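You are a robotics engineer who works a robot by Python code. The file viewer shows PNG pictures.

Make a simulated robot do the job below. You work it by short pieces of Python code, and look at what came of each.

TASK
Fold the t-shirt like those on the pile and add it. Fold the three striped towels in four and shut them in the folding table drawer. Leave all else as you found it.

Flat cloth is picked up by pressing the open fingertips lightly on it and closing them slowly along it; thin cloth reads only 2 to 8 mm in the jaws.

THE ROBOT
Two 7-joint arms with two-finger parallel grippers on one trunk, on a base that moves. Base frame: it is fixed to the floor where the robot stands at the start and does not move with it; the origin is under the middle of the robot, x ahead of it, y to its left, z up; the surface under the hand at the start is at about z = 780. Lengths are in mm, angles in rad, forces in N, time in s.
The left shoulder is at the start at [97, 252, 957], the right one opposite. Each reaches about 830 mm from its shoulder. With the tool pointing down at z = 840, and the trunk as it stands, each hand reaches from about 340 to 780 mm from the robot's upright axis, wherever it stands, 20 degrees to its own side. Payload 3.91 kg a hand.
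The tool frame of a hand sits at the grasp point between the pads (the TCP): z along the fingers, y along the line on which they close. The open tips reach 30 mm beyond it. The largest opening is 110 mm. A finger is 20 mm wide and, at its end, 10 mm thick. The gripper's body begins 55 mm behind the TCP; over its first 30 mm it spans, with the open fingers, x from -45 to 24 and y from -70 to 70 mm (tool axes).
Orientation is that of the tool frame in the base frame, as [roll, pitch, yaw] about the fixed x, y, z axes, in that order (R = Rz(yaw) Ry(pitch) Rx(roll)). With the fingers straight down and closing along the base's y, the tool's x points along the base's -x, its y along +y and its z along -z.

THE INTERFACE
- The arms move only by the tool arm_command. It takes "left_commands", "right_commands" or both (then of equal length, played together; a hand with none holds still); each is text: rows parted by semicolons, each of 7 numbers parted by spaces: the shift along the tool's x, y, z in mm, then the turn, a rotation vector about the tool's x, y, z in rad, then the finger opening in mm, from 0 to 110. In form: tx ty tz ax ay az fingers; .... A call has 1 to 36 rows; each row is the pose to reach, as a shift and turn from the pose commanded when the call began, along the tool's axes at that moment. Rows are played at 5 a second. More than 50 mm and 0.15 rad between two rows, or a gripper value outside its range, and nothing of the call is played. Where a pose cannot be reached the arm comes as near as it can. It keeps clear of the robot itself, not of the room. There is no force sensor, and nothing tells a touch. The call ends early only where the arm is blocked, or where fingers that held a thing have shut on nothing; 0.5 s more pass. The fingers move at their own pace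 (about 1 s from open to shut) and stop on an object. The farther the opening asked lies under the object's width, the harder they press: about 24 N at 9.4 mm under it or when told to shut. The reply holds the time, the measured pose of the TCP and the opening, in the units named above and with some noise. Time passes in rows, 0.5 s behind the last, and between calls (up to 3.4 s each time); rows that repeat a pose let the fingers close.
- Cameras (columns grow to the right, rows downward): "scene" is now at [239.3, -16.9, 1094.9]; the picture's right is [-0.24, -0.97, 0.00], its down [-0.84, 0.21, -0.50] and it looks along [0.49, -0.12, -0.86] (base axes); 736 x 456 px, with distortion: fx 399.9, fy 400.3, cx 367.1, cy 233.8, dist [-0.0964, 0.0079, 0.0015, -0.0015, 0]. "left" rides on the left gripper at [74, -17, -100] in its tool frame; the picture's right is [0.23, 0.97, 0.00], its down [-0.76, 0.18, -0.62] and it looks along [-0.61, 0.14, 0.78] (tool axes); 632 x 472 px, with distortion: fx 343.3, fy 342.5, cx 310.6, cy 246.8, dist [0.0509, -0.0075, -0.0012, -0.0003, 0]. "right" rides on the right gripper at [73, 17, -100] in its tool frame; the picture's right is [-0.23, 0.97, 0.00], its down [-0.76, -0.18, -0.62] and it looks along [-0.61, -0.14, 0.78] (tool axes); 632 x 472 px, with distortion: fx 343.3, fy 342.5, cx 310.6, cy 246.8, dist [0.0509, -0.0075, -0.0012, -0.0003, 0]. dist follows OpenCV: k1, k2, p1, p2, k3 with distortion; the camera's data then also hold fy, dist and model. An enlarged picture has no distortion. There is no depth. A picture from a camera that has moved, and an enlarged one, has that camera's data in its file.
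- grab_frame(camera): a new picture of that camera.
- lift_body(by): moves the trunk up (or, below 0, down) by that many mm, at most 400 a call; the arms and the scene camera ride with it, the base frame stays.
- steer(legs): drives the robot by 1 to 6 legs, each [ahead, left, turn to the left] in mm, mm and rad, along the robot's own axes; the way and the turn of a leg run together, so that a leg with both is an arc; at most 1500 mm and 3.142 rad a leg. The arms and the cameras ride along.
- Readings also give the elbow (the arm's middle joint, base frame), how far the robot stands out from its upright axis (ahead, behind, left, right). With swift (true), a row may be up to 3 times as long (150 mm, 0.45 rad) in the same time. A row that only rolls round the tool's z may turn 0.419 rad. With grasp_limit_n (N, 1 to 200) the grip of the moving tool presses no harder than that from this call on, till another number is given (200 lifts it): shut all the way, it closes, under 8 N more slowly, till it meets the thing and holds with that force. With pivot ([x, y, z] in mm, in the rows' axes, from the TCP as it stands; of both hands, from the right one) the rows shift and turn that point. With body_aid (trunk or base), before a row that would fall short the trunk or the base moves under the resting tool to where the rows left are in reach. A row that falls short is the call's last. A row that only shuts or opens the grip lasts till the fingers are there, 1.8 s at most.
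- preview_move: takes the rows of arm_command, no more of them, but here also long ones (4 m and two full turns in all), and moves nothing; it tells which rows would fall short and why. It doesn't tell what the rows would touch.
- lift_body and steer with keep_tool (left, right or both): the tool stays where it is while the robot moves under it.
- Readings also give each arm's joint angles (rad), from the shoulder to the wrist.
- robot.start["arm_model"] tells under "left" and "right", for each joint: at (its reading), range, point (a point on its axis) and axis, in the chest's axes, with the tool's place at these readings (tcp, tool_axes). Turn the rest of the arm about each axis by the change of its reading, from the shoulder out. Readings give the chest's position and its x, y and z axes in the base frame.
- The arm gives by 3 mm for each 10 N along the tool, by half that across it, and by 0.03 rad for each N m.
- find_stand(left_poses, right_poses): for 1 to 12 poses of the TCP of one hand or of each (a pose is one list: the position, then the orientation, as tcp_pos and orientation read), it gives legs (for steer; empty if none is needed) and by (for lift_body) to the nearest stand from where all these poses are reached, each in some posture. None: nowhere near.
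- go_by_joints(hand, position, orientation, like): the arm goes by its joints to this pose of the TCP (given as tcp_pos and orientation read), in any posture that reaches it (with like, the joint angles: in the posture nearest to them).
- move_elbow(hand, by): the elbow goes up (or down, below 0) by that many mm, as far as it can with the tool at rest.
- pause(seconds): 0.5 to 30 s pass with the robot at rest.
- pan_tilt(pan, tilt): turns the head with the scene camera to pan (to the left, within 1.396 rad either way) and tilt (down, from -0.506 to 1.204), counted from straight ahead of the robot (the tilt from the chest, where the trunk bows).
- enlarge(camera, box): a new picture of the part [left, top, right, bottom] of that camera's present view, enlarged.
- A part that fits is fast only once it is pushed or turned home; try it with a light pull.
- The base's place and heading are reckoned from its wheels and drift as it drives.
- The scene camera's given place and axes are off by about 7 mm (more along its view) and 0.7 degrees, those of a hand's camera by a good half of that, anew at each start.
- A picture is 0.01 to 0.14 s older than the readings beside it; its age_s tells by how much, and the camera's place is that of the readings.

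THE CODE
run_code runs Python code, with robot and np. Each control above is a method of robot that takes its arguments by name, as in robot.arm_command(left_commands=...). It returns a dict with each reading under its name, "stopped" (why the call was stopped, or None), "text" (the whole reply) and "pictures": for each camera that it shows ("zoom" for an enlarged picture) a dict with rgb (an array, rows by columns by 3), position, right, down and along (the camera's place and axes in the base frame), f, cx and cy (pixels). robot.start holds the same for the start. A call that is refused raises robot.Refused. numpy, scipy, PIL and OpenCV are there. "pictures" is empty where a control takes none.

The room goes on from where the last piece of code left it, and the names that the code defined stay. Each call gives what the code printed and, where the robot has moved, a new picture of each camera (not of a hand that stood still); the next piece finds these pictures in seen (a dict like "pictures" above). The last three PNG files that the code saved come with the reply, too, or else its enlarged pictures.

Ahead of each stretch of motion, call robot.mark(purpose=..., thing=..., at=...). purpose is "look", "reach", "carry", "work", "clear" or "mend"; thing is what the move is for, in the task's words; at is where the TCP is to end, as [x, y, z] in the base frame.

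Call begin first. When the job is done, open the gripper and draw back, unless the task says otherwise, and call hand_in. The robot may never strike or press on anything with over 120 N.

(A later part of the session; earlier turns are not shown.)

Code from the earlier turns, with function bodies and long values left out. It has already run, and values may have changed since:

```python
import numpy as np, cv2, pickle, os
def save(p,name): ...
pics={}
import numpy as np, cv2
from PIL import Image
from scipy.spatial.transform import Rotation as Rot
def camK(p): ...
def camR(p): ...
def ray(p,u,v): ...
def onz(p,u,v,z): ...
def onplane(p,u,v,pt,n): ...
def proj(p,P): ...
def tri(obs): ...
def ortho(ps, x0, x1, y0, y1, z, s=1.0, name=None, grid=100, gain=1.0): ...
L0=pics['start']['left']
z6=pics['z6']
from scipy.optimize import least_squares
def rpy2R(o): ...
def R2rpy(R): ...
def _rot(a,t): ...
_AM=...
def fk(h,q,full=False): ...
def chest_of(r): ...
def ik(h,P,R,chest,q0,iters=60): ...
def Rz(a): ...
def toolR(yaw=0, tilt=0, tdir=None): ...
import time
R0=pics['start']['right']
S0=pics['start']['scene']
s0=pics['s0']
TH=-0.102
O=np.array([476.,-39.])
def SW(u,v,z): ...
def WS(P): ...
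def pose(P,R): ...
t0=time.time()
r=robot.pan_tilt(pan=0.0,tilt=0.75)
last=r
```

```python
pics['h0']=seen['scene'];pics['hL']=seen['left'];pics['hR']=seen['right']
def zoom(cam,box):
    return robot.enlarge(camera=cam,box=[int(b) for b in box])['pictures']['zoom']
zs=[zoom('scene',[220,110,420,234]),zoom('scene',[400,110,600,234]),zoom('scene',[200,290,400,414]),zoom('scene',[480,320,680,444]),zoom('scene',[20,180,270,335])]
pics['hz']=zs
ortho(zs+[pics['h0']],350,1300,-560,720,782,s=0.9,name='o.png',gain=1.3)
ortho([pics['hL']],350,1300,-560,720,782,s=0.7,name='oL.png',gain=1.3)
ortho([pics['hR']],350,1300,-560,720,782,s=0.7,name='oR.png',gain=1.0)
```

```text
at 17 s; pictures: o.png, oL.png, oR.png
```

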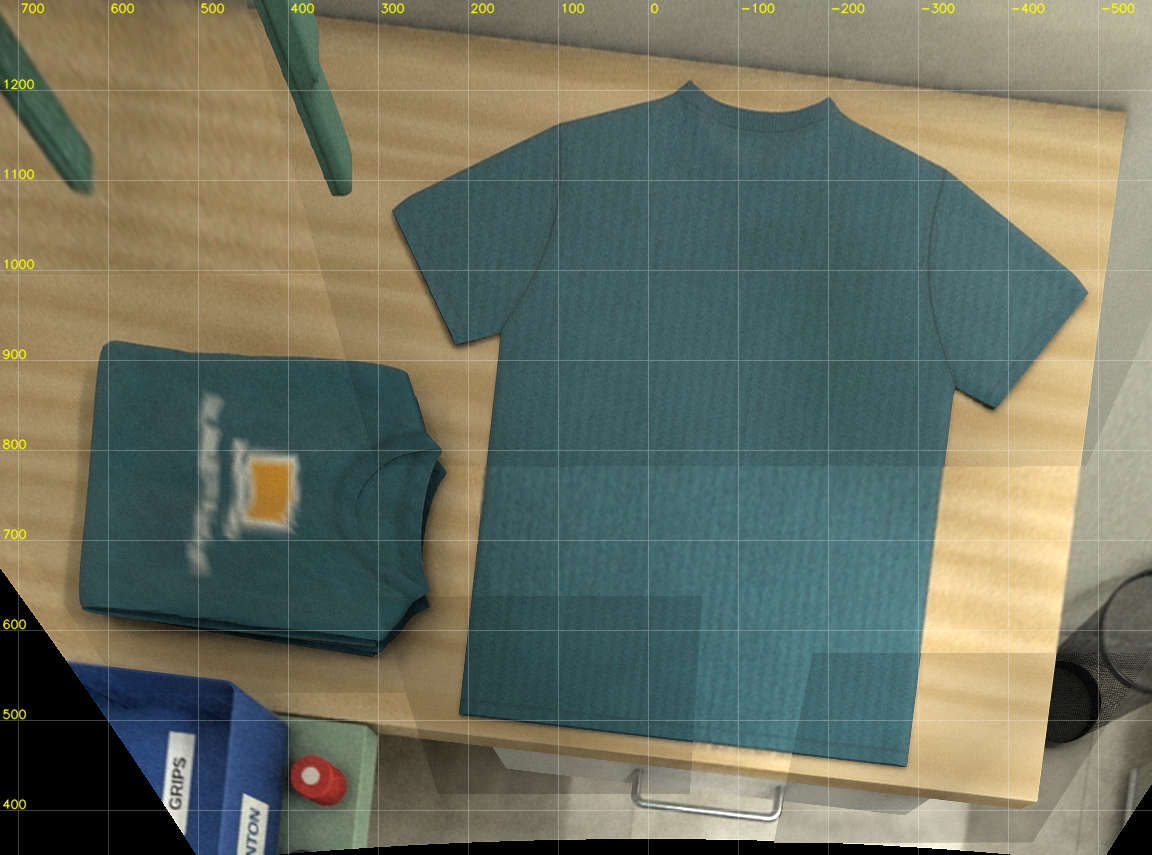

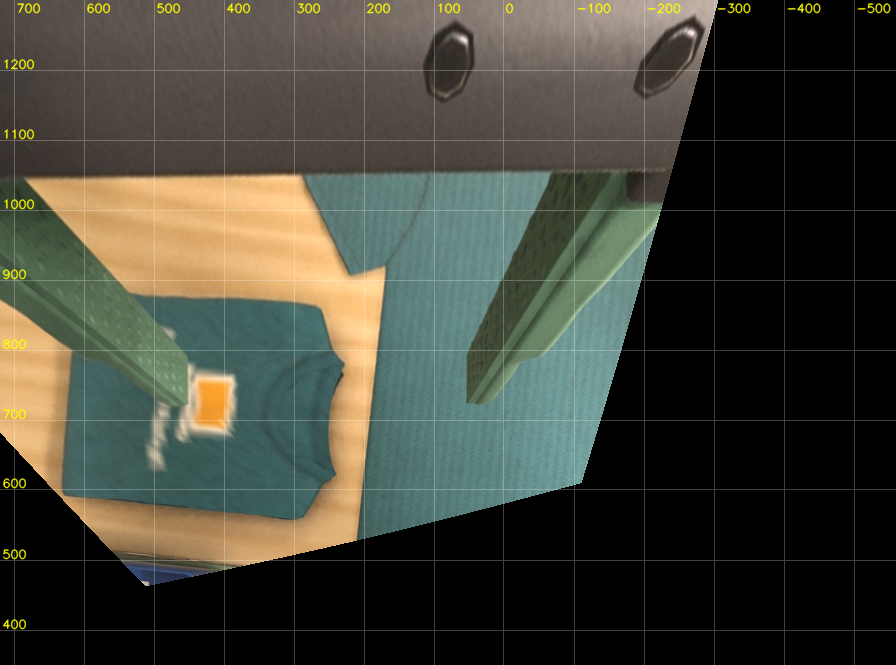

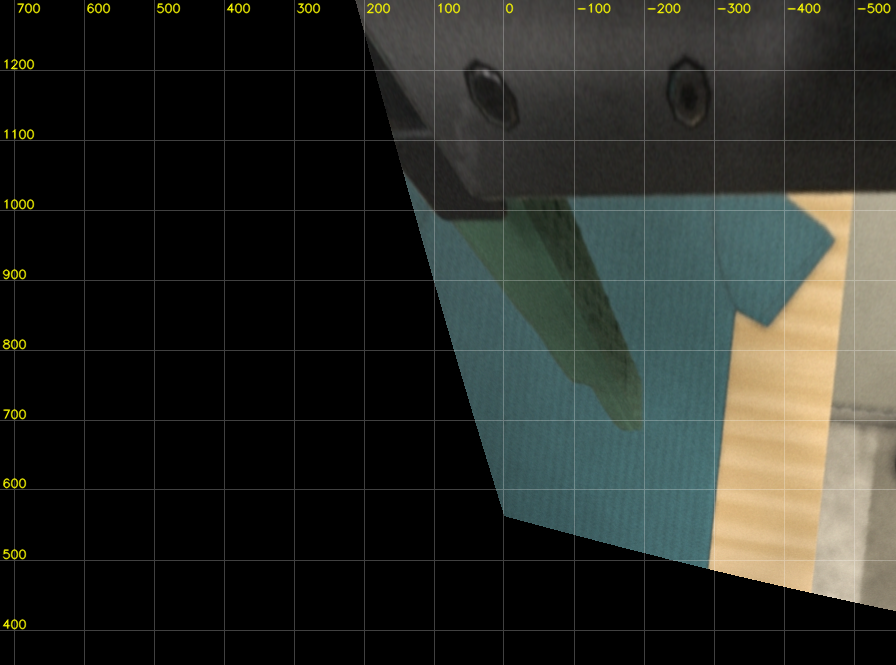

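```python
def o2w(c,r,s,x1=1300,y1=720,z=782): return np.array([x1-(r+.5)/s,y1-(c+.5)/s,z])
obs=[]  # (cam, pic, name, u, v, sigma)
def addo(cam,p,s,d):
    for k,(c,r) in d.items():
        uv=proj(p,o2w(c,r,s))[0];obs.append((cam,p,k,uv[0],uv[1],0.7))
def addp(cam,p,d,sg=1.0):
    for k,(u,v) in d.items(): obs.append((cam,p,k,u,v,sg))
addo('scene',pics['h0'],.9,dict(hemL=(459.5,713),hemR=(907,766),pitL=(500,333),lowL=(456,345),tipL=(392.5,210),colL=(690,80),colR=(830,97),tipR=(1088,292),lowR=(994,408),pitR=(955,387),tFR=(1038,801),tBR=(1126,112),p_cf=(441,451),p_cn=(427,594),p_sn=(383,643),p_fn=(80,605),p_ff=(104,342),p_sf=(406,372)))
addo('left',pics['hL'],.7,dict(pitL=(385,264),lowL=(351,275),p_cf=(344,363),p_cn=(334,472),p_sn=(302,517),p_fn=(63,494),p_sf=(320,307)))
addo('right',pics['hR'],.7,dict(pitR=(735,310),lowR=(767,327),tipR=(835,240)))
addp('scene',S0,dict(hemL=(80,217),hemR=(574,166),tFR=(702,172)))
addp('scene',s0,dict(tipL=(238,226),lowL=(249,259),pitL=(279,256),colL=(386,202),colR=(449,206),tipR=(605,245),lowR=(590,280),pitR=(559,273),tBR=(582,208)))
addp('scene',pics['s1'],dict(hemL=(489,403)));addp('scene',pics['s6'],dict(hemL=(380,339)))
addp('scene',pics['s2'],dict(hemR=(263,432),tFR=(360,358),tipR=(127,247),lowR=(118,290),pitR=(86,297),tBR=(92,222)))
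addp('scene',z6,dict(p_sn=(381,337),p_cn=(503,326),p_cf=(615,226),p_sf=(615,163),p_ff=(332,64),p_fn=(85,171)),2.0)
addp('left',L0,dict(p_sn=(447,120),p_cn=(339,186),p_cf=(286,319)),1.5)
lines=[('left',L0,'hemL','pitL',343,0),('left',L0,'hemL','pitL',240,316),('right',R0,'hemR','pitR',365,0),('right',R0,'hemR','pitR',373,322),('right',R0,'tFR','tBR',106,0),('right',R0,'tFR','tBR',246,342),('right',pics['hR'],'hemR','pitR',341,0),('right',pics['hR'],'tFR','tBR',196,0),('right',pics['hR'],'tFR','tBR',288,335),('left',pics['hL'],'hemL','pitL',325,0)]
names=sorted({o[2] for o in obs})
def corr(p,e):
    q=dict(p);R=camR(p);R=Rot.from_matrix(R).as_matrix()
    q['position']=np.array(p['position'])+R.T@e[3:];R2=Rot.from_rotvec(e[:3]).as_matrix()@R
    q['right'],q['down'],q['along']=R2;return q
cams=['scene','left','right']
def unpack(x):
    E={c:x[6*i:6*i+6]*np.array([.01]*3+[1]*3) for i,c in enumerate(cams)};zt=x[18]
    return E,zt,{n:x[19+3*i:22+3*i] for i,n in enumerate(names)}
def res(x):
    E,zt,P=unpack(x);r=[]
    for c,p,k,u,v,sg in obs: r+=list((proj(corr(p,E[c]),P[k])[0]-[u,v])/sg)
    for c,p,a,b,u,v in lines:
        w=onz(corr(p,E[c]),u,v,P[a][2]);d=P[b]-P[a];d/=np.linalg.norm(d);r.append(np.cross(w-P[a],d)[2]/1.5)
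    for n in names:
        if n[0]!='p' or n[1]!='_': r.append((P[n][2]-zt-(0 if n[:2] in('tF','tB') else 2))/.5)
    r+=list(E['scene']/[.008,.008,.008,4,4,7])+list(E['left']/[.006,.006,.006,3.5,3.5,4])+list(E['right']/[.006,.006,.006,3.5,3.5,4])+[(zt-780)/4]
    return np.array(r)
x0=np.r_[np.zeros(18),780,np.concatenate([[onz(o[1],o[3],o[4],790) for o in obs if o[2]==n][0] for n in names])]
sol=least_squares(res,x0,loss='soft_l1');CE,zt,PT=unpack(sol.x)
print(np.sqrt(np.mean(sol.fun**2)),zt)
for c in cams: print(c,np.degrees(CE[c][:3]).round(2).tolist(),CE[c][3:])
for n in names: print(n,PT[n])
```

```text
0.8342509128075595 778.671048465749
scene [0.71, 0.43, 0.2] [-5.3 -0.9  1.1]
left [-0.43, -0.5, -0.3] [-0.4 -1.3  6.8]
right [0.04, -0.27, -0.34] [ 3.9 -1.   1.4]
colL [1184.3  -31.9  780.7]
colR [1165.6 -184.1  780.7]
hemL [499.3 217.2 780.6]
hemR [ 443.5 -278.3  780.7]
lowL [898.5 222.3 780.8]
lowR [ 834.3 -369.2  780.6]
p_cf [762.4 230.2 801.9]
p_cn [617.4 243.4 798.1]
p_ff [854.3 568.  817.5]
p_fn [584.2 592.7 819. ]
p_sf [825.5 259.6 816.2]
p_sn [554.2 286.2 812.4]
pitL [913.  174.6 780.7]
pitR [ 858.  -324.9  780.8]
tBR [1156.9 -508.4  778.7]
tFR [ 406.9 -425.   778.6]
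tipL [1044.2  292.3  780.7]
tipR [ 959.2 -467.7  780.7]
at 17 s; pictures: none, as the robot has not moved
```

```python
def C(p,cam): return corr(p,CE[cam])
TH=-0.111;O=np.array([471.4,-30.5]);ZT=779.
for n in names: print(n,WS(PT[n]),end='; ')
print()
for P in ([1300,-100,1100],[1150,-100,1100],[1050,-100,1100],[-1200,-200,900],[-1500,-200,900],[0,-1500,1100],[0,1300,1300]):
    a=np.arctan2(P[1],P[0])
    r=robot.find_stand(right_poses=[pose(P,toolR(a,0.3))]);print(P,r['legs'],r['by'])
for x in (950,1000,1050,1100,1150,1200):
    r=robot.find_stand(right_poses=[pose([x,-280,810],toolR(0,0.5))],left_poses=[pose([x,180,810],toolR(0,0.5))]);print(x,r['legs'],r['by'])
print(robot.preview_move(left_commands='-100 0 300 0 0 0 110; -200 0 300 0 0 0 110')['text'])
```

```text
colL [708.6  77.6]; colR [706.9 -75.7]; hemL [  0.3 249.2]; hemR [  -0.3 -249.3]; lowL [396.5 298.6]; lowR [ 398.2 -296.4]; p_cf [260.3 291.3]; p_cn [114.8 288.3]; p_ff [314.3 637.3]; p_fn [ 43.  631.8]; p_sf [319.8 327.6]; p_sn [ 47.2 323.9]; pitL [416.2 252.8]; pitR [ 416.8 -249.8]; tBR [ 734.2 -399.1]; tFR [ -20.4 -399.2]; tipL [533.5 384.3]; tipR [ 533.2 -380.5]; 
[1300, -100, 1100] [[600.0, -450.0, 0.0], [0.0, 0.0, 1.571]] 0.0
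[1150, -100, 1100] [[300.0, -75.0, 0.0], [0.0, 0.0, 1.047]] 0.0
[1050, -100, 1100] [[375.0, 75.0, 0.0], [0.0, 0.0, 0.262]] 0.0
[-1200, -200, 900] [[-750.0, 0.0, 0.0]] 0.0
[-1500, -200, 900] [[-1050.0, 0.0, 0.0]] 0.0
[0, -1500, 1100] [[0.0, -750.0, 0.0]] 0.0
[0, 1300, 1300] None None
950 [[300.0, 0.0, 0.0]] -100.0
1000 [[375.0, 0.0, 0.0]] 0.0
1050 [[375.0, -75.0, 0.0]] -100.0
1100 [[375.0, -75.0, 0.0]] -100.0
1150 None None
1200 None None
left hand would fall short: row 2 (row 2: the arm is stretched; short by 90.0 mm and 0.0 rad; no clear posture reaches the last pose from here; it does with the base 100.0 mm ahead and 0.0 to the left and the trunk moved by -150.0; with body_aid the robot looks for a place from which the rows are in reach)
at 17 s; pictures: scene
```

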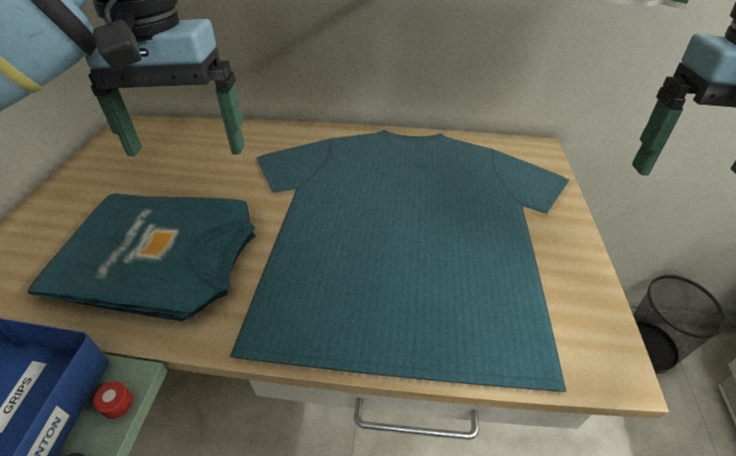

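```python
def chest_at(x,y,h,by=200):
    cx=np.interp(by,[-216,0,200,298],[120,80.8,41.6,20]);cz=np.interp(by,[-216,0,200,298],[765,969.7,1159.8,1252]);b=np.interp(by,[-216,0,200,298],[.90,.664,.4433,.335])
    return np.array([x,y,0])+Rz(h)@np.array([cx,0,cz]),Rz(h)@_rot(np.array([0,1.,0]),b)
def stand_uv(u,v,phi): 
    p=SW(u,v,0);return p[0],p[1],TH+phi
def segd(a,b,c,d):
    s=np.linspace(0,1,7)[:,None];A=a+(b-a)*s;B=c+(d-c)*s
    return np.linalg.norm(A[:,None]-B[None],axis=2).min()
def margin(h,q):
    r=_AM[h]['rng'];return np.minimum(q-r[:,0],r[:,1]-q)
Q0={h:np.array(last[h+'_joint angles']) for h in('left','right')}
def bodyclear(pts,P,chest):
    cp,cR=chest
    S=np.vstack([pts[3]+(pts[5]-pts[3])*t for t in (0,.33,.66,1)]+[pts[5]+(P-pts[5])*t for t in (.5,1)])
    L=(S-cp)@cR
    d=np.maximum(np.abs(L-[10,0,-120])-[120,130,200],0);d1=np.linalg.norm(d,axis=1).min()
    d2=(np.linalg.norm(L-[30,0,230],axis=1)-110).min()
    return min(d1,d2)
def best_ik(h,P,R,chest,seeds=None,ret=False):
    best=None
    for q0 in (seeds or [Q0[h],[1.2,.6,-.7,1.6,1.2,-1.4,0],[.6,.9,-.6,2.0,1.3,-1.2,0],[2.3,1.3,-1.7,1.8,1.7,-1.6,0]]):
        q,ep,er,pts=ik(h,P,R,chest,q0,40)
        if ep<2 and er<.01:
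            m=margin(h,q);sc=min(m[:6].min(),(bodyclear(pts,P,chest)-50)/150,(pts[3][2]-880)/150,(q[3]-.3))
            if best is None or sc>best[0]:best=(sc,q,pts)
    return best
def foldR(yaw,lean,ld):
    # closing axis along v (+yaw); fingertips swing by lean toward shirt heading ld
    return toolR(TH+yaw,lean,TH+ld)
t0=time.time()
def evalset(stand,items,by=200):
    ch=chest_at(*stand,by);out=[];PS={}
    for h,P,R in items:
        b=best_ik(h,P,R,ch)
        out.append(-9 if b is None else round(b[0],2));PS[h]=None if b is None else np.vstack([b[2][[1,3,5]],P])
    d=-1
    if len(PS)==2 and all(v is not None for v in PS.values()):
        a,b=PS['left'],PS['right'];d=min(segd(a[i],a[i+1],b[j],b[j+1]) for i in range(3) for j in range(3))
    return out,int(d)
sg=1
for phi in (0.8,1.1,1.35):
  for vr in (-300,-200,-100,0,100):
    stn=stand_uv(-200,vr,phi)
    a=evalset(stn,[('left',SW(35,215,808),foldR(0,0,0)),('right',SW(490,330,808),foldR(.5,.2,.5))])
    b=evalset(stn,[('left',SW(35,45,825),foldR(0,.5,np.pi/2)),('right',SW(490,-70,825),foldR(-.3,.5,np.pi/2-.3))])
    print(phi,vr,'start',a,'end',b,round(time.time()-t0))
```

```text
0.8 -300 start ([np.float64(0.68), -9], -1) end ([np.float64(0.36), np.float64(1.01)], 414) 0
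0.8 -200 start ([np.float64(0.66), -9], -1) end ([np.float64(0.27), np.float64(0.97)], 328) 0
0.8 -100 start ([np.float64(0.59), -9], -1) end ([np.float64(0.07), np.float64(0.84)], 245) 1
0.8 0 start ([np.float64(0.54), np.float64(0.04)], 267) end ([-9, np.float64(0.82)], -1) 1
0.8 100 start ([np.float64(0.34), np.float64(0.76)], 271) end ([-9, np.float64(0.89)], -1) 1
1.1 -300 start ([np.float64(0.52), -9], -1) end ([np.float64(0.29), np.float64(0.9)], 353) 1
1.1 -200 start ([np.float64(0.51), -9], -1) end ([np.float64(0.15), np.float64(0.75)], 268) 2
1.1 -100 start ([np.float64(0.43), np.float64(-0.01)], 278) end ([-9, np.float64(0.7)], -1) 2
1.1 0 start ([np.float64(0.31), np.float64(0.78)], 301) end ([-9, np.float64(0.69)], -1) 2
1.1 100 start ([np.float64(0.11), np.float64(0.85)], 234) end ([-9, np.float64(0.53)], -1) 2
1.35 -300 start ([np.float64(0.03), -9], -1) end ([np.float64(0.13), np.float64(0.76)], 298) 3
1.35 -200 start ([np.float64(0.19), -9], -1) end ([-9, np.float64(0.67)], -1) 3
1.35 -100 start ([np.float64(0.17), np.float64(0.69)], 322) end ([-9, np.float64(0.58)], -1) 3
1.35 0 start ([np.float64(0.08), np.float64(0.91)], 262) end ([-9, np.float64(0.56)], -1) 4
1.35 100 start ([-9, np.float64(0.85)], -1) end ([-9, np.float64(0.73)], -1) 4
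at 17 s; pictures: none, as the robot has not moved
```

```python
src3=r'''
from scipy.interpolate import PchipInterpolator, CubicSpline
from scipy.spatial.transform import RotationSpline, Slerp
CMD={}
def meas(r,h): return np.array(r[h+'_tcp_pos'],float),rpy2R(r[h+'_orientation'])
def sync(r,hands=('left','right')):
    global last
    last=r
    for h in hands:
        P,R=meas(r,h);CMD[h]=[P,R,CMD[h][2] if h in CMD else r[h+'_opening']]
def ang(A,B): return np.linalg.norm(Rot.from_matrix(A.T@B).as_rotvec())
def ease(n,a=0.25):
    t=np.linspace(0,1,401);v=np.minimum(1,np.minimum(t,1-t)/a+0.15) if a>0 else np.ones(401)
    s=np.r_[0,np.cumsum((v[1:]+v[:-1])/2)];s/=s[-1];return np.interp(np.arange(1,n+1)/n,t,s)
def curve(h,wps,knots=None,start=None):
    W=[list(start or CMD[h])]
    for w in wps:
        W.append([np.array(w[0],float) if w[0] is not None else W[-1][0],w[1] if len(w)>1 and w[1] is not None else W[-1][1],w[2] if len(w)>2 and w[2] is not None else W[-1][2]])
    d=np.array([max(np.linalg.norm(a[0]-b[0]),ang(a[1],b[1])*330,abs(a[2]-b[2])*.5,1e-2) for a,b in zip(W,W[1:])])
    k=np.r_[0,np.cumsum(d)]/d.sum() if knots is None else np.array(knots,float)
    fp=PchipInterpolator(k,np.array([w[0] for w in W]));fo=PchipInterpolator(k,[w[2] for w in W])
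    R0=W[0][1];rv=np.array([Rot.from_matrix(w[1]@R0.T).as_rotvec() for w in W])
    if np.linalg.norm(rv,axis=1).max()<2.6:
        fr0=PchipInterpolator(k,rv);fr=lambda s:Rot.from_rotvec(fr0(s)).as_matrix()@R0
    else:
        sl=Slerp(k,Rot.from_matrix([w[1] for w in W]));fr=lambda s:sl(min(max(s,0),1)).as_matrix()
    return lambda s:[fp(s),fr(s),float(np.clip(fo(s),0,110))]
def plan(left=None,right=None,v=40,w=0.13,nmin=2,knots=None,a=0.25,starts=None):
    F={h:curve(h,x,knots,(starts or {}).get(h)) for h,x in(('left',left),('right',right)) if x}
    for n in range(nmin,200):
        S=ease(n,a);out={h:[f(s) for s in S] for h,f in F.items()};ok=True
        for h,rows in out.items():
            seq=[F[h](0)]+rows
            for p,q in zip(seq,seq[1:]):
                if np.linalg.norm(p[0]-q[0])>v or ang(p[1],q[1])>w: ok=False;break
            if not ok:break
        if ok:return out
def rowtext(h,rows,c=None):
    P0,R0,_=c or CMD[h];t=[]
    for P,R,o in rows:
        d=R0.T@(P-P0);a=Rot.from_matrix(R0.T@R).as_rotvec()
        t.append('%.2f %.2f %.2f %.4f %.4f %.4f %.1f'%(*d,*a,o))
    return '; '.join(t)
def pv(pl):
    n=len(next(iter(pl.values())));idx=np.unique(np.linspace(0,n-1,min(n,36)).round().astype(int))
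    return robot.preview_move(**{h+'_commands':rowtext(h,[rows[i] for i in idx]) for h,rows in pl.items()})['text']
def show(r):
    s='t=%.1f'%r['time_s']
    for h in('left','right'):
        P,R=meas(r,h);s+=' | %s %s err %s rot %.3f open %.1f'%(h,P,P-CMD[h][0],ang(R,CMD[h][1]),r[h+'_opening'])
    print(s,'STOPPED '+str(r['stopped']) if r['stopped'] else '')
def play(pl,quiet=False,**kw):
    global last
    n=len(next(iter(pl.values())));k=int(np.ceil(n/36));cuts=np.linspace(0,n,k+1).round().astype(int)
    for i,j in zip(cuts,cuts[1:]):
        r=robot.arm_command(**{h+'_commands':rowtext(h,rows[i:j]) for h,rows in pl.items()},**kw);last=r
        for h,rows in pl.items(): CMD[h]=list(rows[j-1])
        extra=[l for l in r['text'].split('\n') if l.split(':')[0] not in r]
        if r['stopped'] or any('short' in l for l in extra):
            show(r);print(r['text']);sync(r,pl.keys());raise RuntimeError('stopped')
    if not quiet:
        show(r)
        if extra: print(extra)
    return r
def base(r=None): return np.array((r or last)['robot x, y, heading'],float)
def leg_to(x,y,h,frm=None):
    # one arc that ends at the stand
    b=base() if frm is None else np.array(frm);d=Rz(-b[2])[:2,:2]@np.array([x-b[0],y-b[1]]);dh=(h-b[2]+np.pi)%(2*np.pi)-np.pi
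    if abs(dh)>1e-4:
        V=np.array([[np.sin(dh),-(1-np.cos(dh))],[1-np.cos(dh),np.sin(dh)]])/dh;d=np.linalg.solve(V,d)
    return [float(d[0]),float(d[1]),float(dh)]
def drive(*stands,**kw):
    legs=[];f=base()
    for s in stands: legs.append(leg_to(*s,frm=f));f=s
    r=robot.steer(legs=legs,**kw);sync(r);print('base',[round(float(x),3) for x in base()],'wanted',[round(float(x),3) for x in stands[-1]],r['stopped'],[l for l in r['text'].split('\n') if l.split(':')[0] not in r]);return r
def as_here(stand,P,R):
    b=base();T=Rz(b[2]-stand[2]);return T@(np.array(P)-[stand[0],stand[1],0])+[b[0],b[1],0],T@R
def reach_from(stand,left=(),right=()):
    kw={h+'_poses':[pose(*as_here(stand,p[0],p[1])) for p in x] for h,x in(('left',left),('right',right)) if len(x)}
    r=robot.find_stand(**kw);return r['legs'],r['by']
def grab(cam): return C(robot.grab_frame(camera=cam)['pictures'][cam],cam)
def simulate(pl,chest=None,q0=None):
    chest=chest or chest_of(last);out={}
    for h,rows in pl.items():
        q=np.array((q0 or {}).get(h,last[h+'_joint angles']));o=[]
        for P,R,_ in rows:
            q,ep,er,pts=ik(h,P,R,chest,q);o.append((q,ep,er,pts))
        out[h]=o
    return out
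'''
open('helpers3.py','w').write(src3); exec(src3)
sync(last)
PH=0.8
S1=stand_uv(-190,50,PH);S2=stand_uv(-200,-230,PH);S3=stand_uv(-190,-520,PH);S4=stand_uv(-190,-270,PH)
print(S1,S2,S3,S4)
hp=np.pi/2
Ls=[(SW(24,216,808),foldR(0,0,0)),(SW(24,190,808),foldR(0,0,0)),(SW(24,136,860),foldR(0,.2,hp))];Rs=[(SW(528,343,806),foldR(0,.25,0)),(SW(528,136,940),foldR(0,.2,hp))]
print('S1',reach_from(S1,Ls,Rs),evalset(S1,[('left',*Ls[0]),('right',*Rs[0])]),evalset(S1,[('left',*Ls[2]),('right',*Rs[1])]))
Le=[Ls[2],(SW(24,65,822),foldR(0,.5,hp))];Re=[Rs[1],(SW(528,-55,822),foldR(0,.5,hp))]
print('S2',reach_from(S2,Le,Re),evalset(S2,[('left',*Le[0]),('right',*Re[0])]),evalset(S2,[('left',*Le[1]),('right',*Re[1])]))
Ls=[(SW(24,-216,808),foldR(0,0,0)),(SW(24,-190,808),foldR(0,0,0)),(SW(24,-136,860),foldR(0,.2,-hp))];Rs=[(SW(528,-343,806),foldR(0,.0,0)),(SW(528,-136,940),foldR(0,.2,-hp))]
Le=[Ls[2],(SW(24,-65,822),foldR(0,.5,-hp))];Re=[Rs[1],(SW(528,55,826),foldR(0,.5,-hp))]
for ph in (0.8,1.0):
 for vr in (-500,-400,-300,-200,-100):
    s=stand_uv(-190,vr,ph)
    print(ph,vr,evalset(s,[('left',*Ls[0]),('right',*Rs[0])]),evalset(s,[('left',*Ls[2]),('right',*Rs[1])]),evalset(s,[('left',*Le[1]),('right',*Re[1])]))
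h0=C(pics['h0'],'scene')
print(tri([(h0,357,421),(C(S0,'scene'),296,268)]),tri([(h0,477,436),(C(S0,'scene'),459,251)]))
print('side table',tri([(h0,165,364),(C(pics['s6'],'scene'),303,307),(C(pics['s1'],'scene'),412,354)]),'bin',onz(h0,655,347,0))
```

```text
(np.float64(288.10790378174806), np.float64(40.23900949206943), 0.6890000000000001) (np.float64(247.15322902829524), np.float64(-236.93009884404887), 0.6890000000000001) (np.float64(224.96774870996208), np.float64(-526.2531094447353), 0.6890000000000001) (np.float64(252.66079918004365), np.float64(-277.7916537706981), 0.6890000000000001)
S1 ([[0.0, -150.0, 0.0], [0.0, 0.0, 0.524]], 0.0) ([np.float64(0.44), np.float64(0.11)], 263) ([np.float64(-0.02), np.float64(0.73)], 209)
S2 ([[150.0, 0.0, 0.0], [0.0, 0.0, 0.262]], 0.0) ([np.float64(0.5), -9], -1) ([np.float64(0.3), np.float64(0.83)], 373)
0.8 -500 ([np.float64(0.49), np.float64(0.67)], 437) ([np.float64(0.57), -9], -1) ([np.float64(0.75), -9], -1)
0.8 -400 ([np.float64(0.47), np.float64(0.68)], 352) ([np.float64(0.44), -9], -1) ([np.float64(0.69), -9], -1)
0.8 -300 ([np.float64(0.27), np.float64(0.76)], 265) ([np.float64(0.4), np.float64(0.4)], 344) ([np.float64(0.54), -9], -1)
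0.8 -200 ([np.float64(-0.04), np.float64(0.86)], 192) ([np.float64(0.21), np.float64(0.4)], 257) ([np.float64(0.48), -9], -1)
0.8 -100 ([-9, np.float64(0.94)], -1) ([np.float64(-0.15), np.float64(0.39)], 170) ([np.float64(0.37), np.float64(-0.11)], 243)
1.0 -500 ([np.float64(0.53), np.float64(0.7)], 401) ([np.float64(0.72), -9], -1) ([np.float64(0.7), -9], -1)
1.0 -400 ([np.float64(0.37), np.float64(0.8)], 311) ([np.float64(0.58), np.float64(0.38)], 384) ([np.float64(0.72), -9], -1)
1.0 -300 ([np.float64(0.14), np.float64(0.93)], 230) ([np.float64(0.4), np.float64(0.39)], 307) ([np.float64(0.61), -9], -1)
1.0 -200 ([-9, np.float64(0.8)], -1) ([np.float64(0.09), np.float64(0.37)], 217) ([np.float64(0.45), -9], -1)
1.0 -100 ([-9, np.float64(0.64)], -1) ([-9, np.float64(0.57)], -1) ([np.float64(0.27), np.float64(0.39)], 264)
(array([440.5,  24.2, 690.4]), [0.8, 0.8]) (array([ 413.5, -157.1,  699.7]), [1.0, 1.0])
side table (array([474.4, 309. , 795.9]), [2.5, 1.1, 3.1]) bin [  960.3 -1106.1     0. ]
at 17 s; pictures: scene
```

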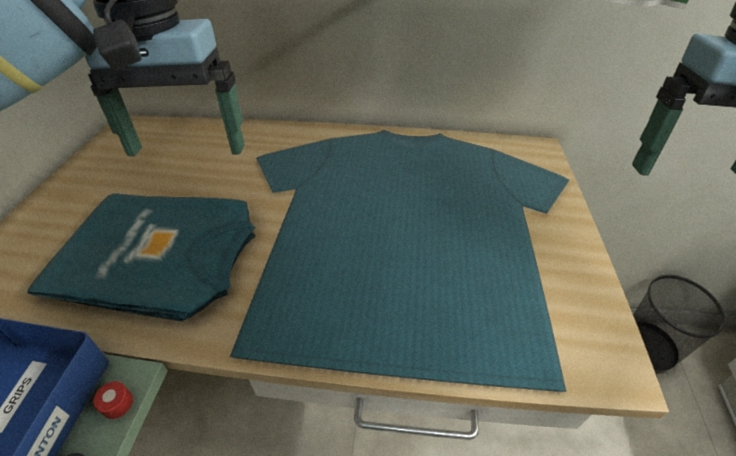

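```python
b0=base()
def here(P,R): return Rz(b0[2])@np.array(P,float)+[b0[0],b0[1],0],Rz(b0[2])@R
def probe_set(d):
    L=[];Rr=[]
    for a in (-0.2,0.6,1.4):
        L.append((np.array([60+d*np.cos(a),252+d*np.sin(a),1050]),toolR(a,1.2)))
        Rr.append((np.array([60+d*np.cos(a),-252-d*np.sin(a),1050]),toolR(-a,1.2)))
    return L,Rr
for d in range(640,830,15):
    L,Rr=probe_set(d);r=robot.find_stand(left_poses=[pose(*here(*p)) for p in L],right_poses=[pose(*here(*p)) for p in Rr]);print(d,r['legs'],r['by'])
```

```text
640 [] 0.0
655 [] 0.0
670 [] 0.0
685 [] 0.0
700 [[75.0, 0.0, 0.0]] 0.0
715 [[75.0, 0.0, 0.0]] 0.0
730 [[75.0, 0.0, 0.0]] 0.0
745 [[75.0, 0.0, 0.0]] 0.0
760 [[75.0, 0.0, 0.0]] -100.0
775 [[150.0, 0.0, 0.0]] 0.0
790 [[150.0, 0.0, 0.0]] 0.0
805 None None
820 None None
at 17 s; pictures: scene
```

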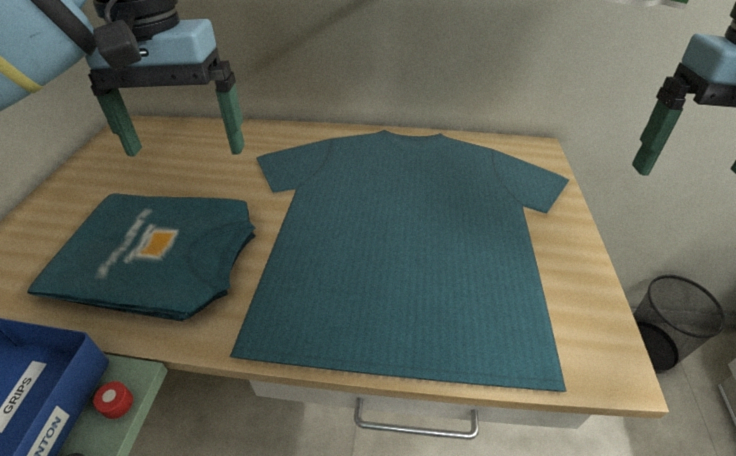

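```python
def pinset(d=685):
    L=[];Rr=[]
    for a,dd in ((-0.2,d),(0.6,d),(1.4,d),(2.2,d-10)):
        L.append((np.array([60+dd*np.cos(a),252+dd*np.sin(a),1050]),toolR(a,1.2)))
        Rr.append((np.array([60+dd*np.cos(a),-252-dd*np.sin(a),1050]),toolR(-a,1.2)))
    return L,Rr
def room_ok(dx,dy,dh):
    b=base();L,Rr=pinset()
    T=lambda P,R:(Rz(b[2])@(Rz(dh)@P+[dx,dy,0])+[b[0],b[1],0],Rz(b[2]+dh)@R)
    r=robot.find_stand(left_poses=[pose(*T(*p)) for p in L],right_poses=[pose(*T(*p)) for p in Rr])
    if r['legs'] is None: return None
    l=np.array(r['legs']).reshape(-1,3).sum(0)
    return 'ok' if abs(l[0]-dx)<1 and abs(l[1]-dy)<1 and abs(l[2]-dh)<.01 and r['by']==0 else (l.round(2).tolist(),r['by'])
print(room_ok(0,0,0),room_ok(75,-75,.5236))
for dh in (0,.5236,.7854,1.0472):
    for dy in (150,75,0,-150,-300):
        print(round(dh,2),dy,[(dx,int(WS([dx,dy])[0]),room_ok(dx,dy,dh)) for dx in (300,375,450)])
```

```text
ok ok
0 150 [(300, -190, 'ok'), (375, -115, 'ok'), (450, -41, ([375.0, 150.0, 0.0], 0.0))]
0 75 [(300, -182, 'ok'), (375, -107, 'ok'), (450, -32, ([375.0, 75.0, 0.0], -100.0))]
0 0 [(300, -173, 'ok'), (375, -99, 'ok'), (450, -24, ([375.0, 0.0, 0.0], -100.0))]
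0 -150 [(300, -157, 'ok'), (375, -82, 'ok'), (450, -8, ([375.0, -150.0, 0.0], -100.0))]
0 -300 [(300, -140, 'ok'), (375, -65, 'ok'), (450, 8, ([375.0, -300.0, 0.0], 0.0))]
0.52 150 [(300, -190, 'ok'), (375, -115, ([375.0, 150.0, 0.26], 0.0)), (450, -41, None)]
0.52 75 [(300, -182, 'ok'), (375, -107, ([375.0, 75.0, 0.26], 0.0)), (450, -32, None)]
0.52 0 [(300, -173, 'ok'), (375, -99, ([375.0, 0.0, 0.26], 0.0)), (450, -24, None)]
0.52 -150 [(300, -157, 'ok'), (375, -82, ([375.0, -150.0, 0.26], 0.0)), (450, -8, None)]
0.52 -300 [(300, -140, 'ok'), (375, -65, 'ok'), (450, 8, ([375.0, -300.0, 0.52], 0.0))]
0.79 150 [(300, -190, ([300.0, 150.0, 0.52], 0.0)), (375, -115, None), (450, -41, None)]
0.79 75 [(300, -182, ([300.0, 150.0, 0.52], 0.0)), (375, -107, None), (450, -32, None)]
0.79 0 [(300, -173, ([300.0, 75.0, 0.52], 0.0)), (375, -99, None), (450, -24, None)]
0.79 -150 [(300, -157, ([300.0, -75.0, 0.52], 0.0)), (375, -82, None), (450, -8, None)]
0.79 -300 [(300, -140, ([300.0, -225.0, 0.52], 0.0)), (375, -65, ([375.0, -300.0, 0.52], 0.0)), (450, 8, None)]
1.05 150 [(300, -190, 'ok'), (375, -115, ([300.0, 150.0, 1.05], 0.0)), (450, -41, None)]
1.05 75 [(300, -182, ([300.0, 150.0, 1.05], 0.0)), (375, -107, ([300.0, 150.0, 1.05], 0.0)), (450, -32, None)]
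1.05 0 [(300, -173, ([225.0, 0.0, 1.05], -100.0)), (375, -99, None), (450, -24, None)]
1.05 -150 [(300, -157, 'ok'), (375, -82, ([300.0, -75.0, 1.05], 0.0)), (450, -8, None)]
1.05 -300 [(300, -140, 'ok'), (375, -65, ([300.0, -225.0, 1.05], 0.0)), (450, 8, None)]
at 17 s; pictures: scene
```

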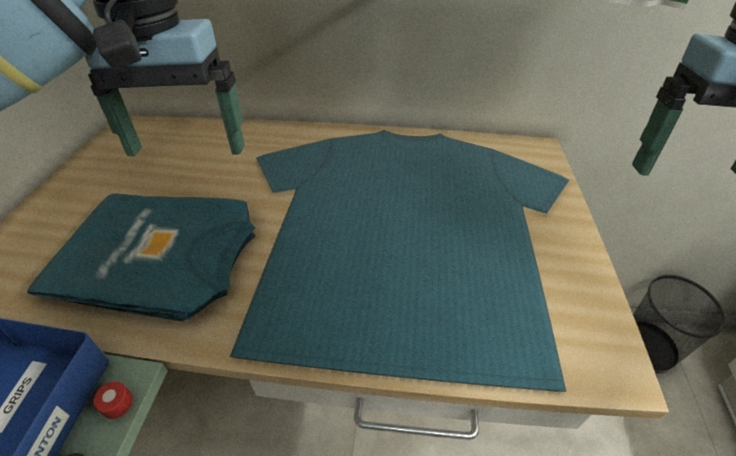

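```python
def FR(tilt,lean,yaw=0):
    # closing along v; tips tilted toward +u, then leaned toward +v
    return _rot(np.array([np.cos(TH),np.sin(TH),0]),lean)@toolR(TH+yaw,tilt)
print(FR(0,.5)[:,2].round(2).tolist())
def ev(s,L,Rr,by=200):
    o,d=evalset(s,[('left',*L),('right',*Rr)],by);return '%5.2f %5.2f %3d'%(*o,d)
for sg,vrs in((1,(50,-25,-100,-175,-250)),(-1,(-450,-375,-300,-225,-150))):
  L3=[(SW(24,sg*205,808),FR(0,0)),(SW(24,sg*136,855),FR(0,sg*.2)),(SW(24,sg*65,822),FR(0,sg*.45))]
  R3=[(SW(512,sg*343,808),FR(.5 if sg>0 else .2,0)),(SW(505,sg*136,940),FR(.65,sg*.2)),(SW(508,-sg*55,825),FR(.6,sg*.4))]
  for ph in (0.6,0.8,1.0):
    for vr in vrs:
        s=stand_uv(-170 if ph<.9 else -185,vr,ph)
        print(sg,ph,vr,' | '.join(ev(s,a,b) for a,b in zip(L3,R3)))
```

```text
[0.05, 0.48, -0.88]
1 0.6 50  0.28  0.10 236 |  0.02  0.69 248 | -9.00  0.61  -1
1 0.6 -25  0.24 -9.00  -1 |  0.26  0.77 317 |  0.02  0.64 241
1 0.6 -100  0.27 -9.00  -1 |  0.19  0.78 365 |  0.19  0.73 301
1 0.6 -175  0.35 -9.00  -1 |  0.18  0.60 356 |  0.22  0.87 367
1 0.6 -250  0.48 -9.00  -1 |  0.24 -9.00  -1 |  0.25  0.96 390
1 0.8 50  0.42  0.71 296 | -0.09  0.49 213 | -9.00  0.50  -1
1 0.8 -25  0.40 -9.00  -1 |  0.24  0.66 280 | -0.13  0.51 213
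1 0.8 -100  0.43 -9.00  -1 |  0.34  0.71 350 |  0.20  0.57 268
1 0.8 -175  0.53 -9.00  -1 |  0.35  0.74 369 |  0.26  0.68 331
1 0.8 -250  0.65 -9.00  -1 |  0.42  0.65 362 |  0.33  0.85 390
1 1.0 50  0.33  0.69 281 | -0.14  0.39 177 | -9.00  0.51  -1
1 1.0 -25  0.43  0.56 309 |  0.19  0.53 239 | -9.00  0.47  -1
1 1.0 -100  0.58 -9.00  -1 |  0.35  0.69 306 |  0.10  0.50 233
1 1.0 -175  0.67 -9.00  -1 |  0.52  0.70 369 |  0.24  0.58 292
1 1.0 -250  0.69 -9.00  -1 |  0.62  0.75 368 |  0.40  0.71 357
-1 0.6 -450  0.24  0.71 443 |  0.25  0.11 325 |  0.52 -9.00  -1
-1 0.6 -375  0.27  0.70 376 |  0.19  0.54 363 |  0.37 -9.00  -1
-1 0.6 -300  0.30  0.75 310 |  0.19  0.49 368 |  0.28 -9.00  -1
-1 0.6 -225  0.04  0.83 247 |  0.25  0.48 320 |  0.25 -9.00  -1
-1 0.6 -150 -0.13  0.87 194 |  0.03  0.49 251 |  0.28  0.53 313
-1 0.8 -450  0.40  0.71 408 |  0.43  0.50 365 |  0.71 -9.00  -1
-1 0.8 -375  0.41  0.77 340 |  0.35  0.45 369 |  0.56 -9.00  -1
-1 0.8 -300  0.24  0.77 276 |  0.34  0.42 353 |  0.45 -9.00  -1
-1 0.8 -225 -0.09  0.74 218 |  0.25  0.41 283 |  0.41  0.48 331
-1 0.8 -150 -9.00  0.75  -1 | -0.07  0.44 216 |  0.42  0.48 323
-1 1.0 -450  0.46  0.81 366 |  0.67  0.45 369 |  0.76 -9.00  -1
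-1 1.0 -375  0.36  0.77 300 |  0.55  0.41 369 |  0.71 -9.00  -1
-1 1.0 -300  0.17  0.71 239 |  0.40  0.39 310 |  0.61  0.23 292
-1 1.0 -225 -0.07  0.71 189 |  0.21  0.40 242 |  0.49  0.50 338
-1 1.0 -150 -9.00  0.60  -1 | -0.13  0.37 179 |  0.37  0.47 297
at 17 s; pictures: none, as the robot has not moved
```

```python
S1=stand_uv(-172,25,0.8);S2=stand_uv(-172,-160,0.8)
hovL=(SW(24,212,880),FR(0,0));hovR=(SW(490,343,885),FR(.5,0))
pl=plan(left=[(*as_here(S1,*hovL),54)],right=[(*as_here(S1,*hovR),58)],v=45,w=.14)
print(len(pl['left']),pv(pl))
sim=simulate(pl)
for h in sim: print(h,[round(float(x),2) for x in sim[h][-1][0]],sim[h][-1][1:3],sim[h][-1][3][3])
# whole first half from there
st_={h:pl[h][-1] for h in pl}
p2=plan(left=[as_here(S1,SW(24,212,807),FR(0,0)),as_here(S1,SW(24,185,807),FR(0,0)),as_here(S1,SW(24,136,855),FR(0,.2))],right=[as_here(S1,SW(512,343,807),FR(.5,0)),as_here(S1,SW(512,315,807),FR(.5,0)),as_here(S1,SW(505,136,940),FR(.65,.2))],starts=st_,knots=[0,.3,.45,1])
print(pv({h:pl[h][::2]+p2[h] for h in pl}))
```

```text
13 every row is in reach
left [1.65, 0.16, -1.57, 2.19, 1.24, -1.72, 1.19] (np.float64(0.21400957145339666), np.float64(0.00039866029902711623)) [ 371.8  276.4 1033.1]
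right [1.81, 0.42, -1.51, 1.1, 0.91, -1.44, 1.55] (np.float64(0.20607748351465874), np.float64(0.00047708216221239053)) [ 369.5 -361.8 1089.1]
every row is in reach
at 17 s; pictures: scene
```

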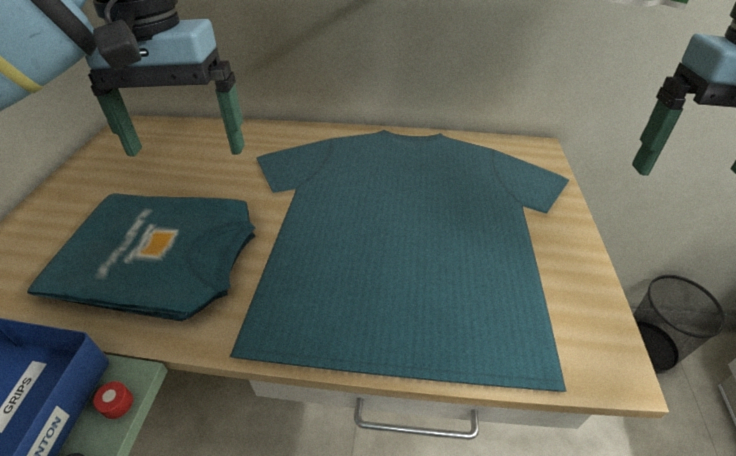

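```python
robot.mark(purpose="reach", thing="t-shirt: left hem corner and left sleeve", at=[float(x) for x in hovL[0]])
play(pl)
r=drive(S1)
print(r['text'])
r=robot.pan_tilt(pan=-0.55,tilt=0.95);last=r
for h in('left','right'): print(h,WS(CMD[h][0]),CMD[h][0][2])
```

```text
t=20.0 | left [271.  -13.2 879.2] err [-0.1  0.1 -0.8] rot 0.007 open 55.3 | right [ 689.  -258.3  885.4] err [0.4 0.1 0.4] rot 0.004 open 57.0 
base [305.6, 22.6, 0.699] wanted [303.228, 13.399, 0.689] None []
time_s: 22.8
left_tcp_pos: [521.5, 186.2, 879.4]
left_orientation: [3.136, -0.003, 3.035]
left_opening: 55.3
left_joint angles: [1.84, 0.143, -1.731, 2.178, 1.328, -1.524, 1.25]
left_elbow: [427.9, 478.0, 1093.1]
right_tcp_pos: [999.1, 267.4, 885.9]
right_orientation: [3.138, 0.5, 3.032]
right_opening: 57.0
right_joint angles: [1.859, 0.419, -1.625, 1.091, 0.993, -1.384, 1.58]
right_elbow: [821.9, -15.1, 1105.1]
trunk travel left (down, up): [-416.0, 98.0]
robot x, y, heading: [305.6, 22.6, 0.699]
stands out: [730.0, 280.0, 340.0, 430.0]
chest position: [336.9, 48.5, 1162.6]
chest axes: [[0.6937, 0.5822, -0.424], [-0.6428, 0.766, 0.0], [0.3247, 0.2726, 0.9057]]
head pan, tilt: [0.002, 0.749]
left [ 25.8 220.9] 879.4
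right [491.5 354.5] 885.9
at 24 s; pictures: scene, right, left
```

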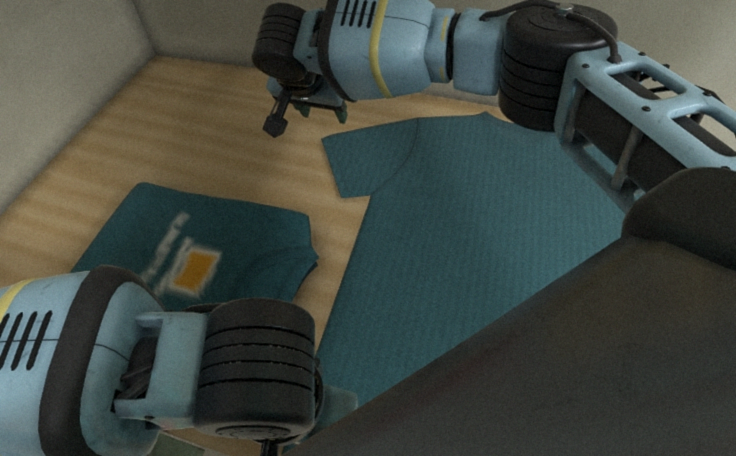

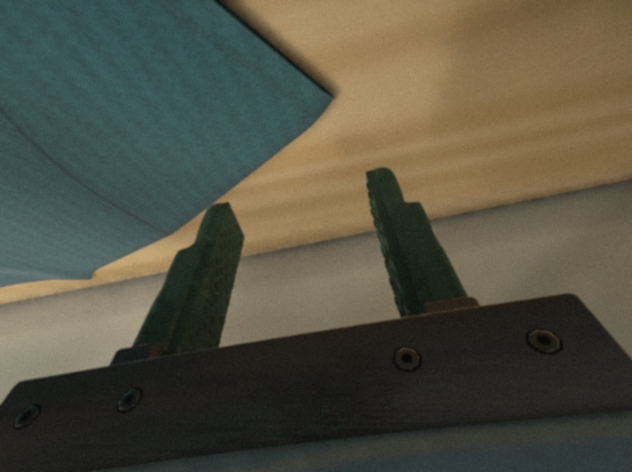

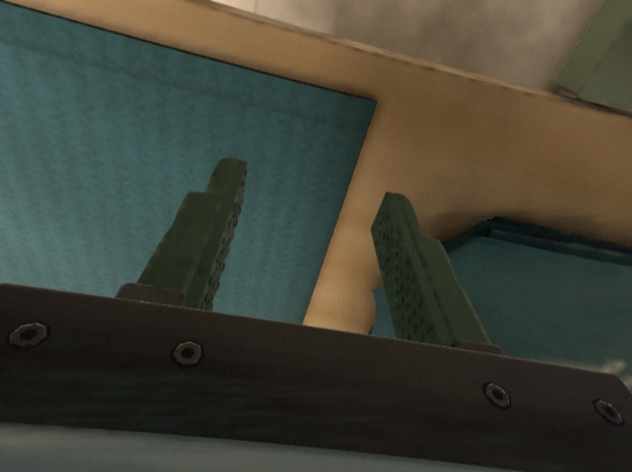

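```python
def overlay(p,segs,name=None,s=1,color=(255,0,0)):
    im=cv2.resize(p['rgb'],None,fx=s,fy=s,interpolation=cv2.INTER_CUBIC).copy()
    for sg in segs:
        uv=(proj(p,sg)+.5)*s-.5
        if (uv>-5000).all(): cv2.polylines(im,[(uv*8).astype(np.int32)],False,color,1,cv2.LINE_AA,3)
    if name: Image.fromarray(im).save(name)
    return im
def tipbox(P,R,o):
    return [[P+R@np.array([x,s*(o/2+y),30]) for x,y in((10,0),(10,10),(-10,10),(-10,0),(10,0))] for s in(1,-1)]+[[P+R@np.array([x,s*o/2,z]) for z in(30,0)] for s in(1,-1) for x in(10,-10)]
ims=[]
for h in('left','right'):
    raw=robot.enlarge(camera=h,box=[170,110,470,334])['pictures']['zoom']
    P,R=meas(last,h);o=last[h+'_opening']
    a=overlay(raw,tipbox(P,R,o));c=C(raw,h);c['rgb']=a
    ims.append(np.clip(overlay(c,tipbox(P,R,o),color=(255,255,0))*1.4,0,255).astype(np.uint8))
Image.fromarray(np.hstack(ims)).save('f.png')
pics['a_L']=seen['left'];pics['a_R']=seen['right'];pics['a_S']=seen['scene']
for nm,h,uv in(('hemL','left',(376,100)),('edge','left',(303,324)),('hem','left',(0,4)),('tipL','right',(334,97)),('colL','right',(93,276))):
    print(nm,WS(onz(seen[h],*uv,781)),WS(onz(C(seen[h],h),*uv,781)))
print([WS(onz(C(seen['scene'],'scene'),*uv,781)) for uv in((321,138),(339,197),(370,194),(487,112))])
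```

```text
hemL [ -1.3 250.8] [ -1.4 251.3]
edge [193.8 253.5] [185.5 253.7]
hem [ 1.2 69.7] [ 1.  76.8]
tipL [533.1 372.1] [534.5 377.3]
colL [711.4  62.8] [709.  73.]
[array([532.8, 382.8]), array([397.4, 302.8]), array([417.9, 252.6]), array([702.5,  73.2])]
at 24 s; pictures: f.png
```

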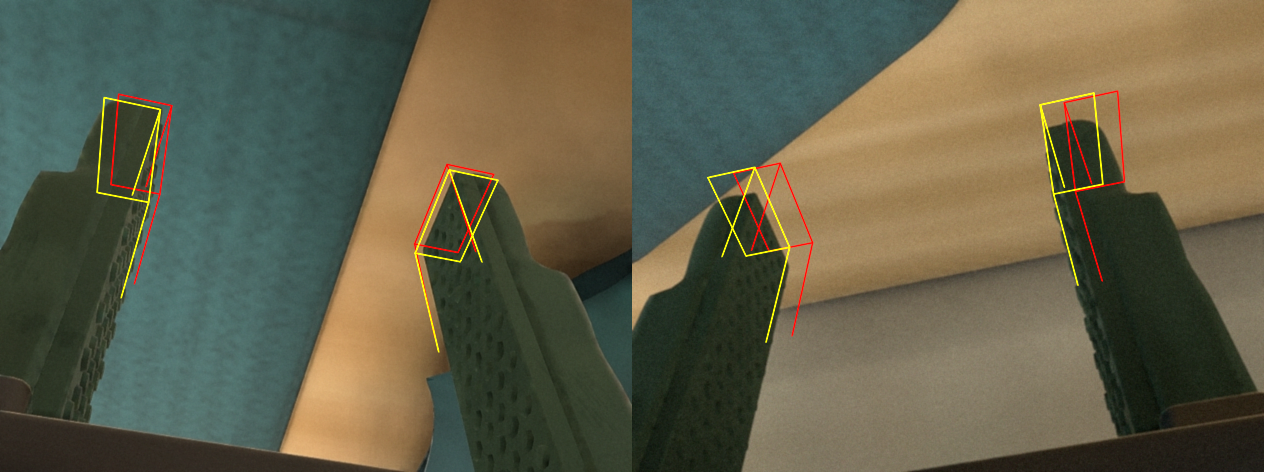

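```python
zl=robot.enlarge(camera='left',box=[170,110,470,334])['pictures']['zoom'];zr=robot.enlarge(camera='right',box=[170,110,470,334])['pictures']['zoom']
st=robot.start
fobs=[('left',zl,meas(last,'left'),last['left_opening'],[(1,-1,163,108),(1,1,452,174),(-1,1,422,254)],2.5),
      ('right',zr,meas(last,'right'),last['right_opening'],[(1,-1,121,193),(-1,-1,155,262),(1,1,414,128)],2.5),
      ('left',L0,meas(st,'left'),110,[(1,1,449,206),(-1,1,428,238),(1,-1,171,145),(-1,-1,173,190)],1.5),
      ('right',R0,meas(st,'right'),110,[(1,-1,171,215),(-1,-1,190,247),(1,1,434,156),(-1,1,435,201)],1.5)]
addp('left',pics['a_L'],dict(hemL=(376,100)),3);addp('right',pics['a_R'],dict(tipL=(334,97),colL=(93,276)),3)
addp('scene',pics['a_S'],dict(tipL=(321,138),lowL=(339,197),pitL=(370,194),colL=(487,112)),1.5)
def res2(x):
    r=list(res(x[:-3]));E,zt,P=unpack(x[:-3]);hw,tz,dy=x[-3:]
    for c,p,(P0,R0_),o,pts,sg in fobs:
        for sx,sy,u,v in pts: r+=list((proj(corr(p,E[c]),P0+R0_@np.array([sx*hw,sy*(o/2+dy),tz]))[0]-[u,v])/sg)
    return np.array(r+[(hw-10)/1.5,(tz-30)/1.,dy/1.])
sol2=least_squares(res2,np.r_[sol.x,10,30,0],loss='soft_l1');CE,zt,PT=unpack(sol2.x[:-3])
print(np.sqrt(np.mean(sol2.fun**2)),zt,sol2.x[-3:])
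for c in cams: print(c,np.degrees(CE[c][:3]).round(2).tolist(),CE[c][3:])
for n in names: print(n,WS(PT[n]),round(PT[n][2]),end='; ')
print()
for nm,h,uv in(('hemL','left',(376,100)),('edge','left',(303,324)),('hem','left',(0,4)),('tipL','right',(334,97)),('colL','right',(93,276))):
    print(nm,WS(onz(C(seen[h],h),*uv,zt+2)))
```

```text
0.8504888641851194 778.8901495774292 [ 9.5 29.8  0.6]
scene [0.76, 0.38, 0.15] [-5.2 -0.5  1.7]
left [-0.56, -0.52, -0.12] [-1.1 -0.8  7.1]
right [0.27, -0.29, -0.42] [ 3.5 -5.7  0.8]
colL [703.8  75.7] 781; colR [703.1 -76.5] 781; hemL [ -0.5 248.3] 781; hemR [  -1.4 -249.1] 781; lowL [395.4 298. ] 781; lowR [ 395.2 -296.3] 781; p_cf [260.7 290.7] 801; p_cn [114.7 287.3] 798; p_ff [314.7 636.4] 816; p_fn [ 41.9 627.8] 821; p_sf [320.4 327.1] 815; p_sn [ 47.1 323.1] 812; pitL [415.3 251.9] 781; pitR [ 413.9 -249.8] 781; tBR [ 729.9 -399. ] 779; tFR [ -21.8 -398.3] 779; tipL [530.1 380.5] 781; tipR [ 530.1 -380.3] 781; 
hemL [ -1.2 250.4]
edge [185.3 253.2]
hem [ 1.8 75.7]
tipL [529.5 377.8]
colL [701.1  79. ]
at 24 s; pictures: 186_zoom.png, 187_zoom.png
```

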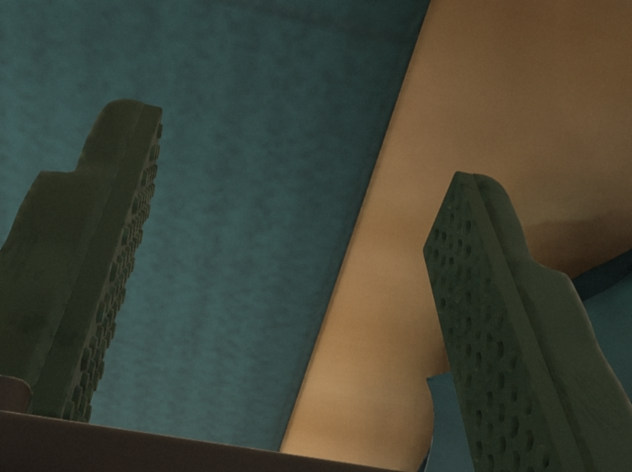

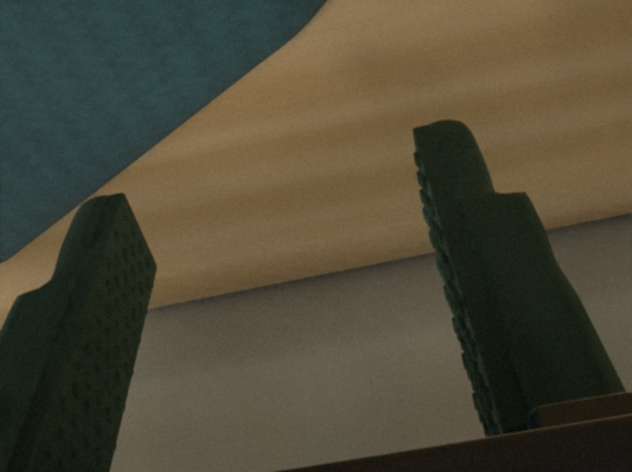

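```python
gL=SW(22,213,809);gR=SW(520,337,810)
robot.mark(purpose="reach", thing="t-shirt: left hem corner and left sleeve", at=gL.tolist())
pl=plan(left=[(gL+[0,0,15],FR(0,0)),(gL,)],right=[(gR+[0,0,15],FR(.5,0)),(gR,)],v=18,knots=[0,.7,1],a=.35)
print(len(pl['left']),pv(pl))
r=play(pl)
```

```text
9 every row is in reach
t=26.4 | left [517.6 178.8 813.6] err [0.7 0.  4.6] rot 0.009 open 52.4 | right [1025.3  246.9  811.7] err [-0.2  0.1  1.7] rot 0.004 open 57.0
at 26 s; pictures: scene, right, left
```

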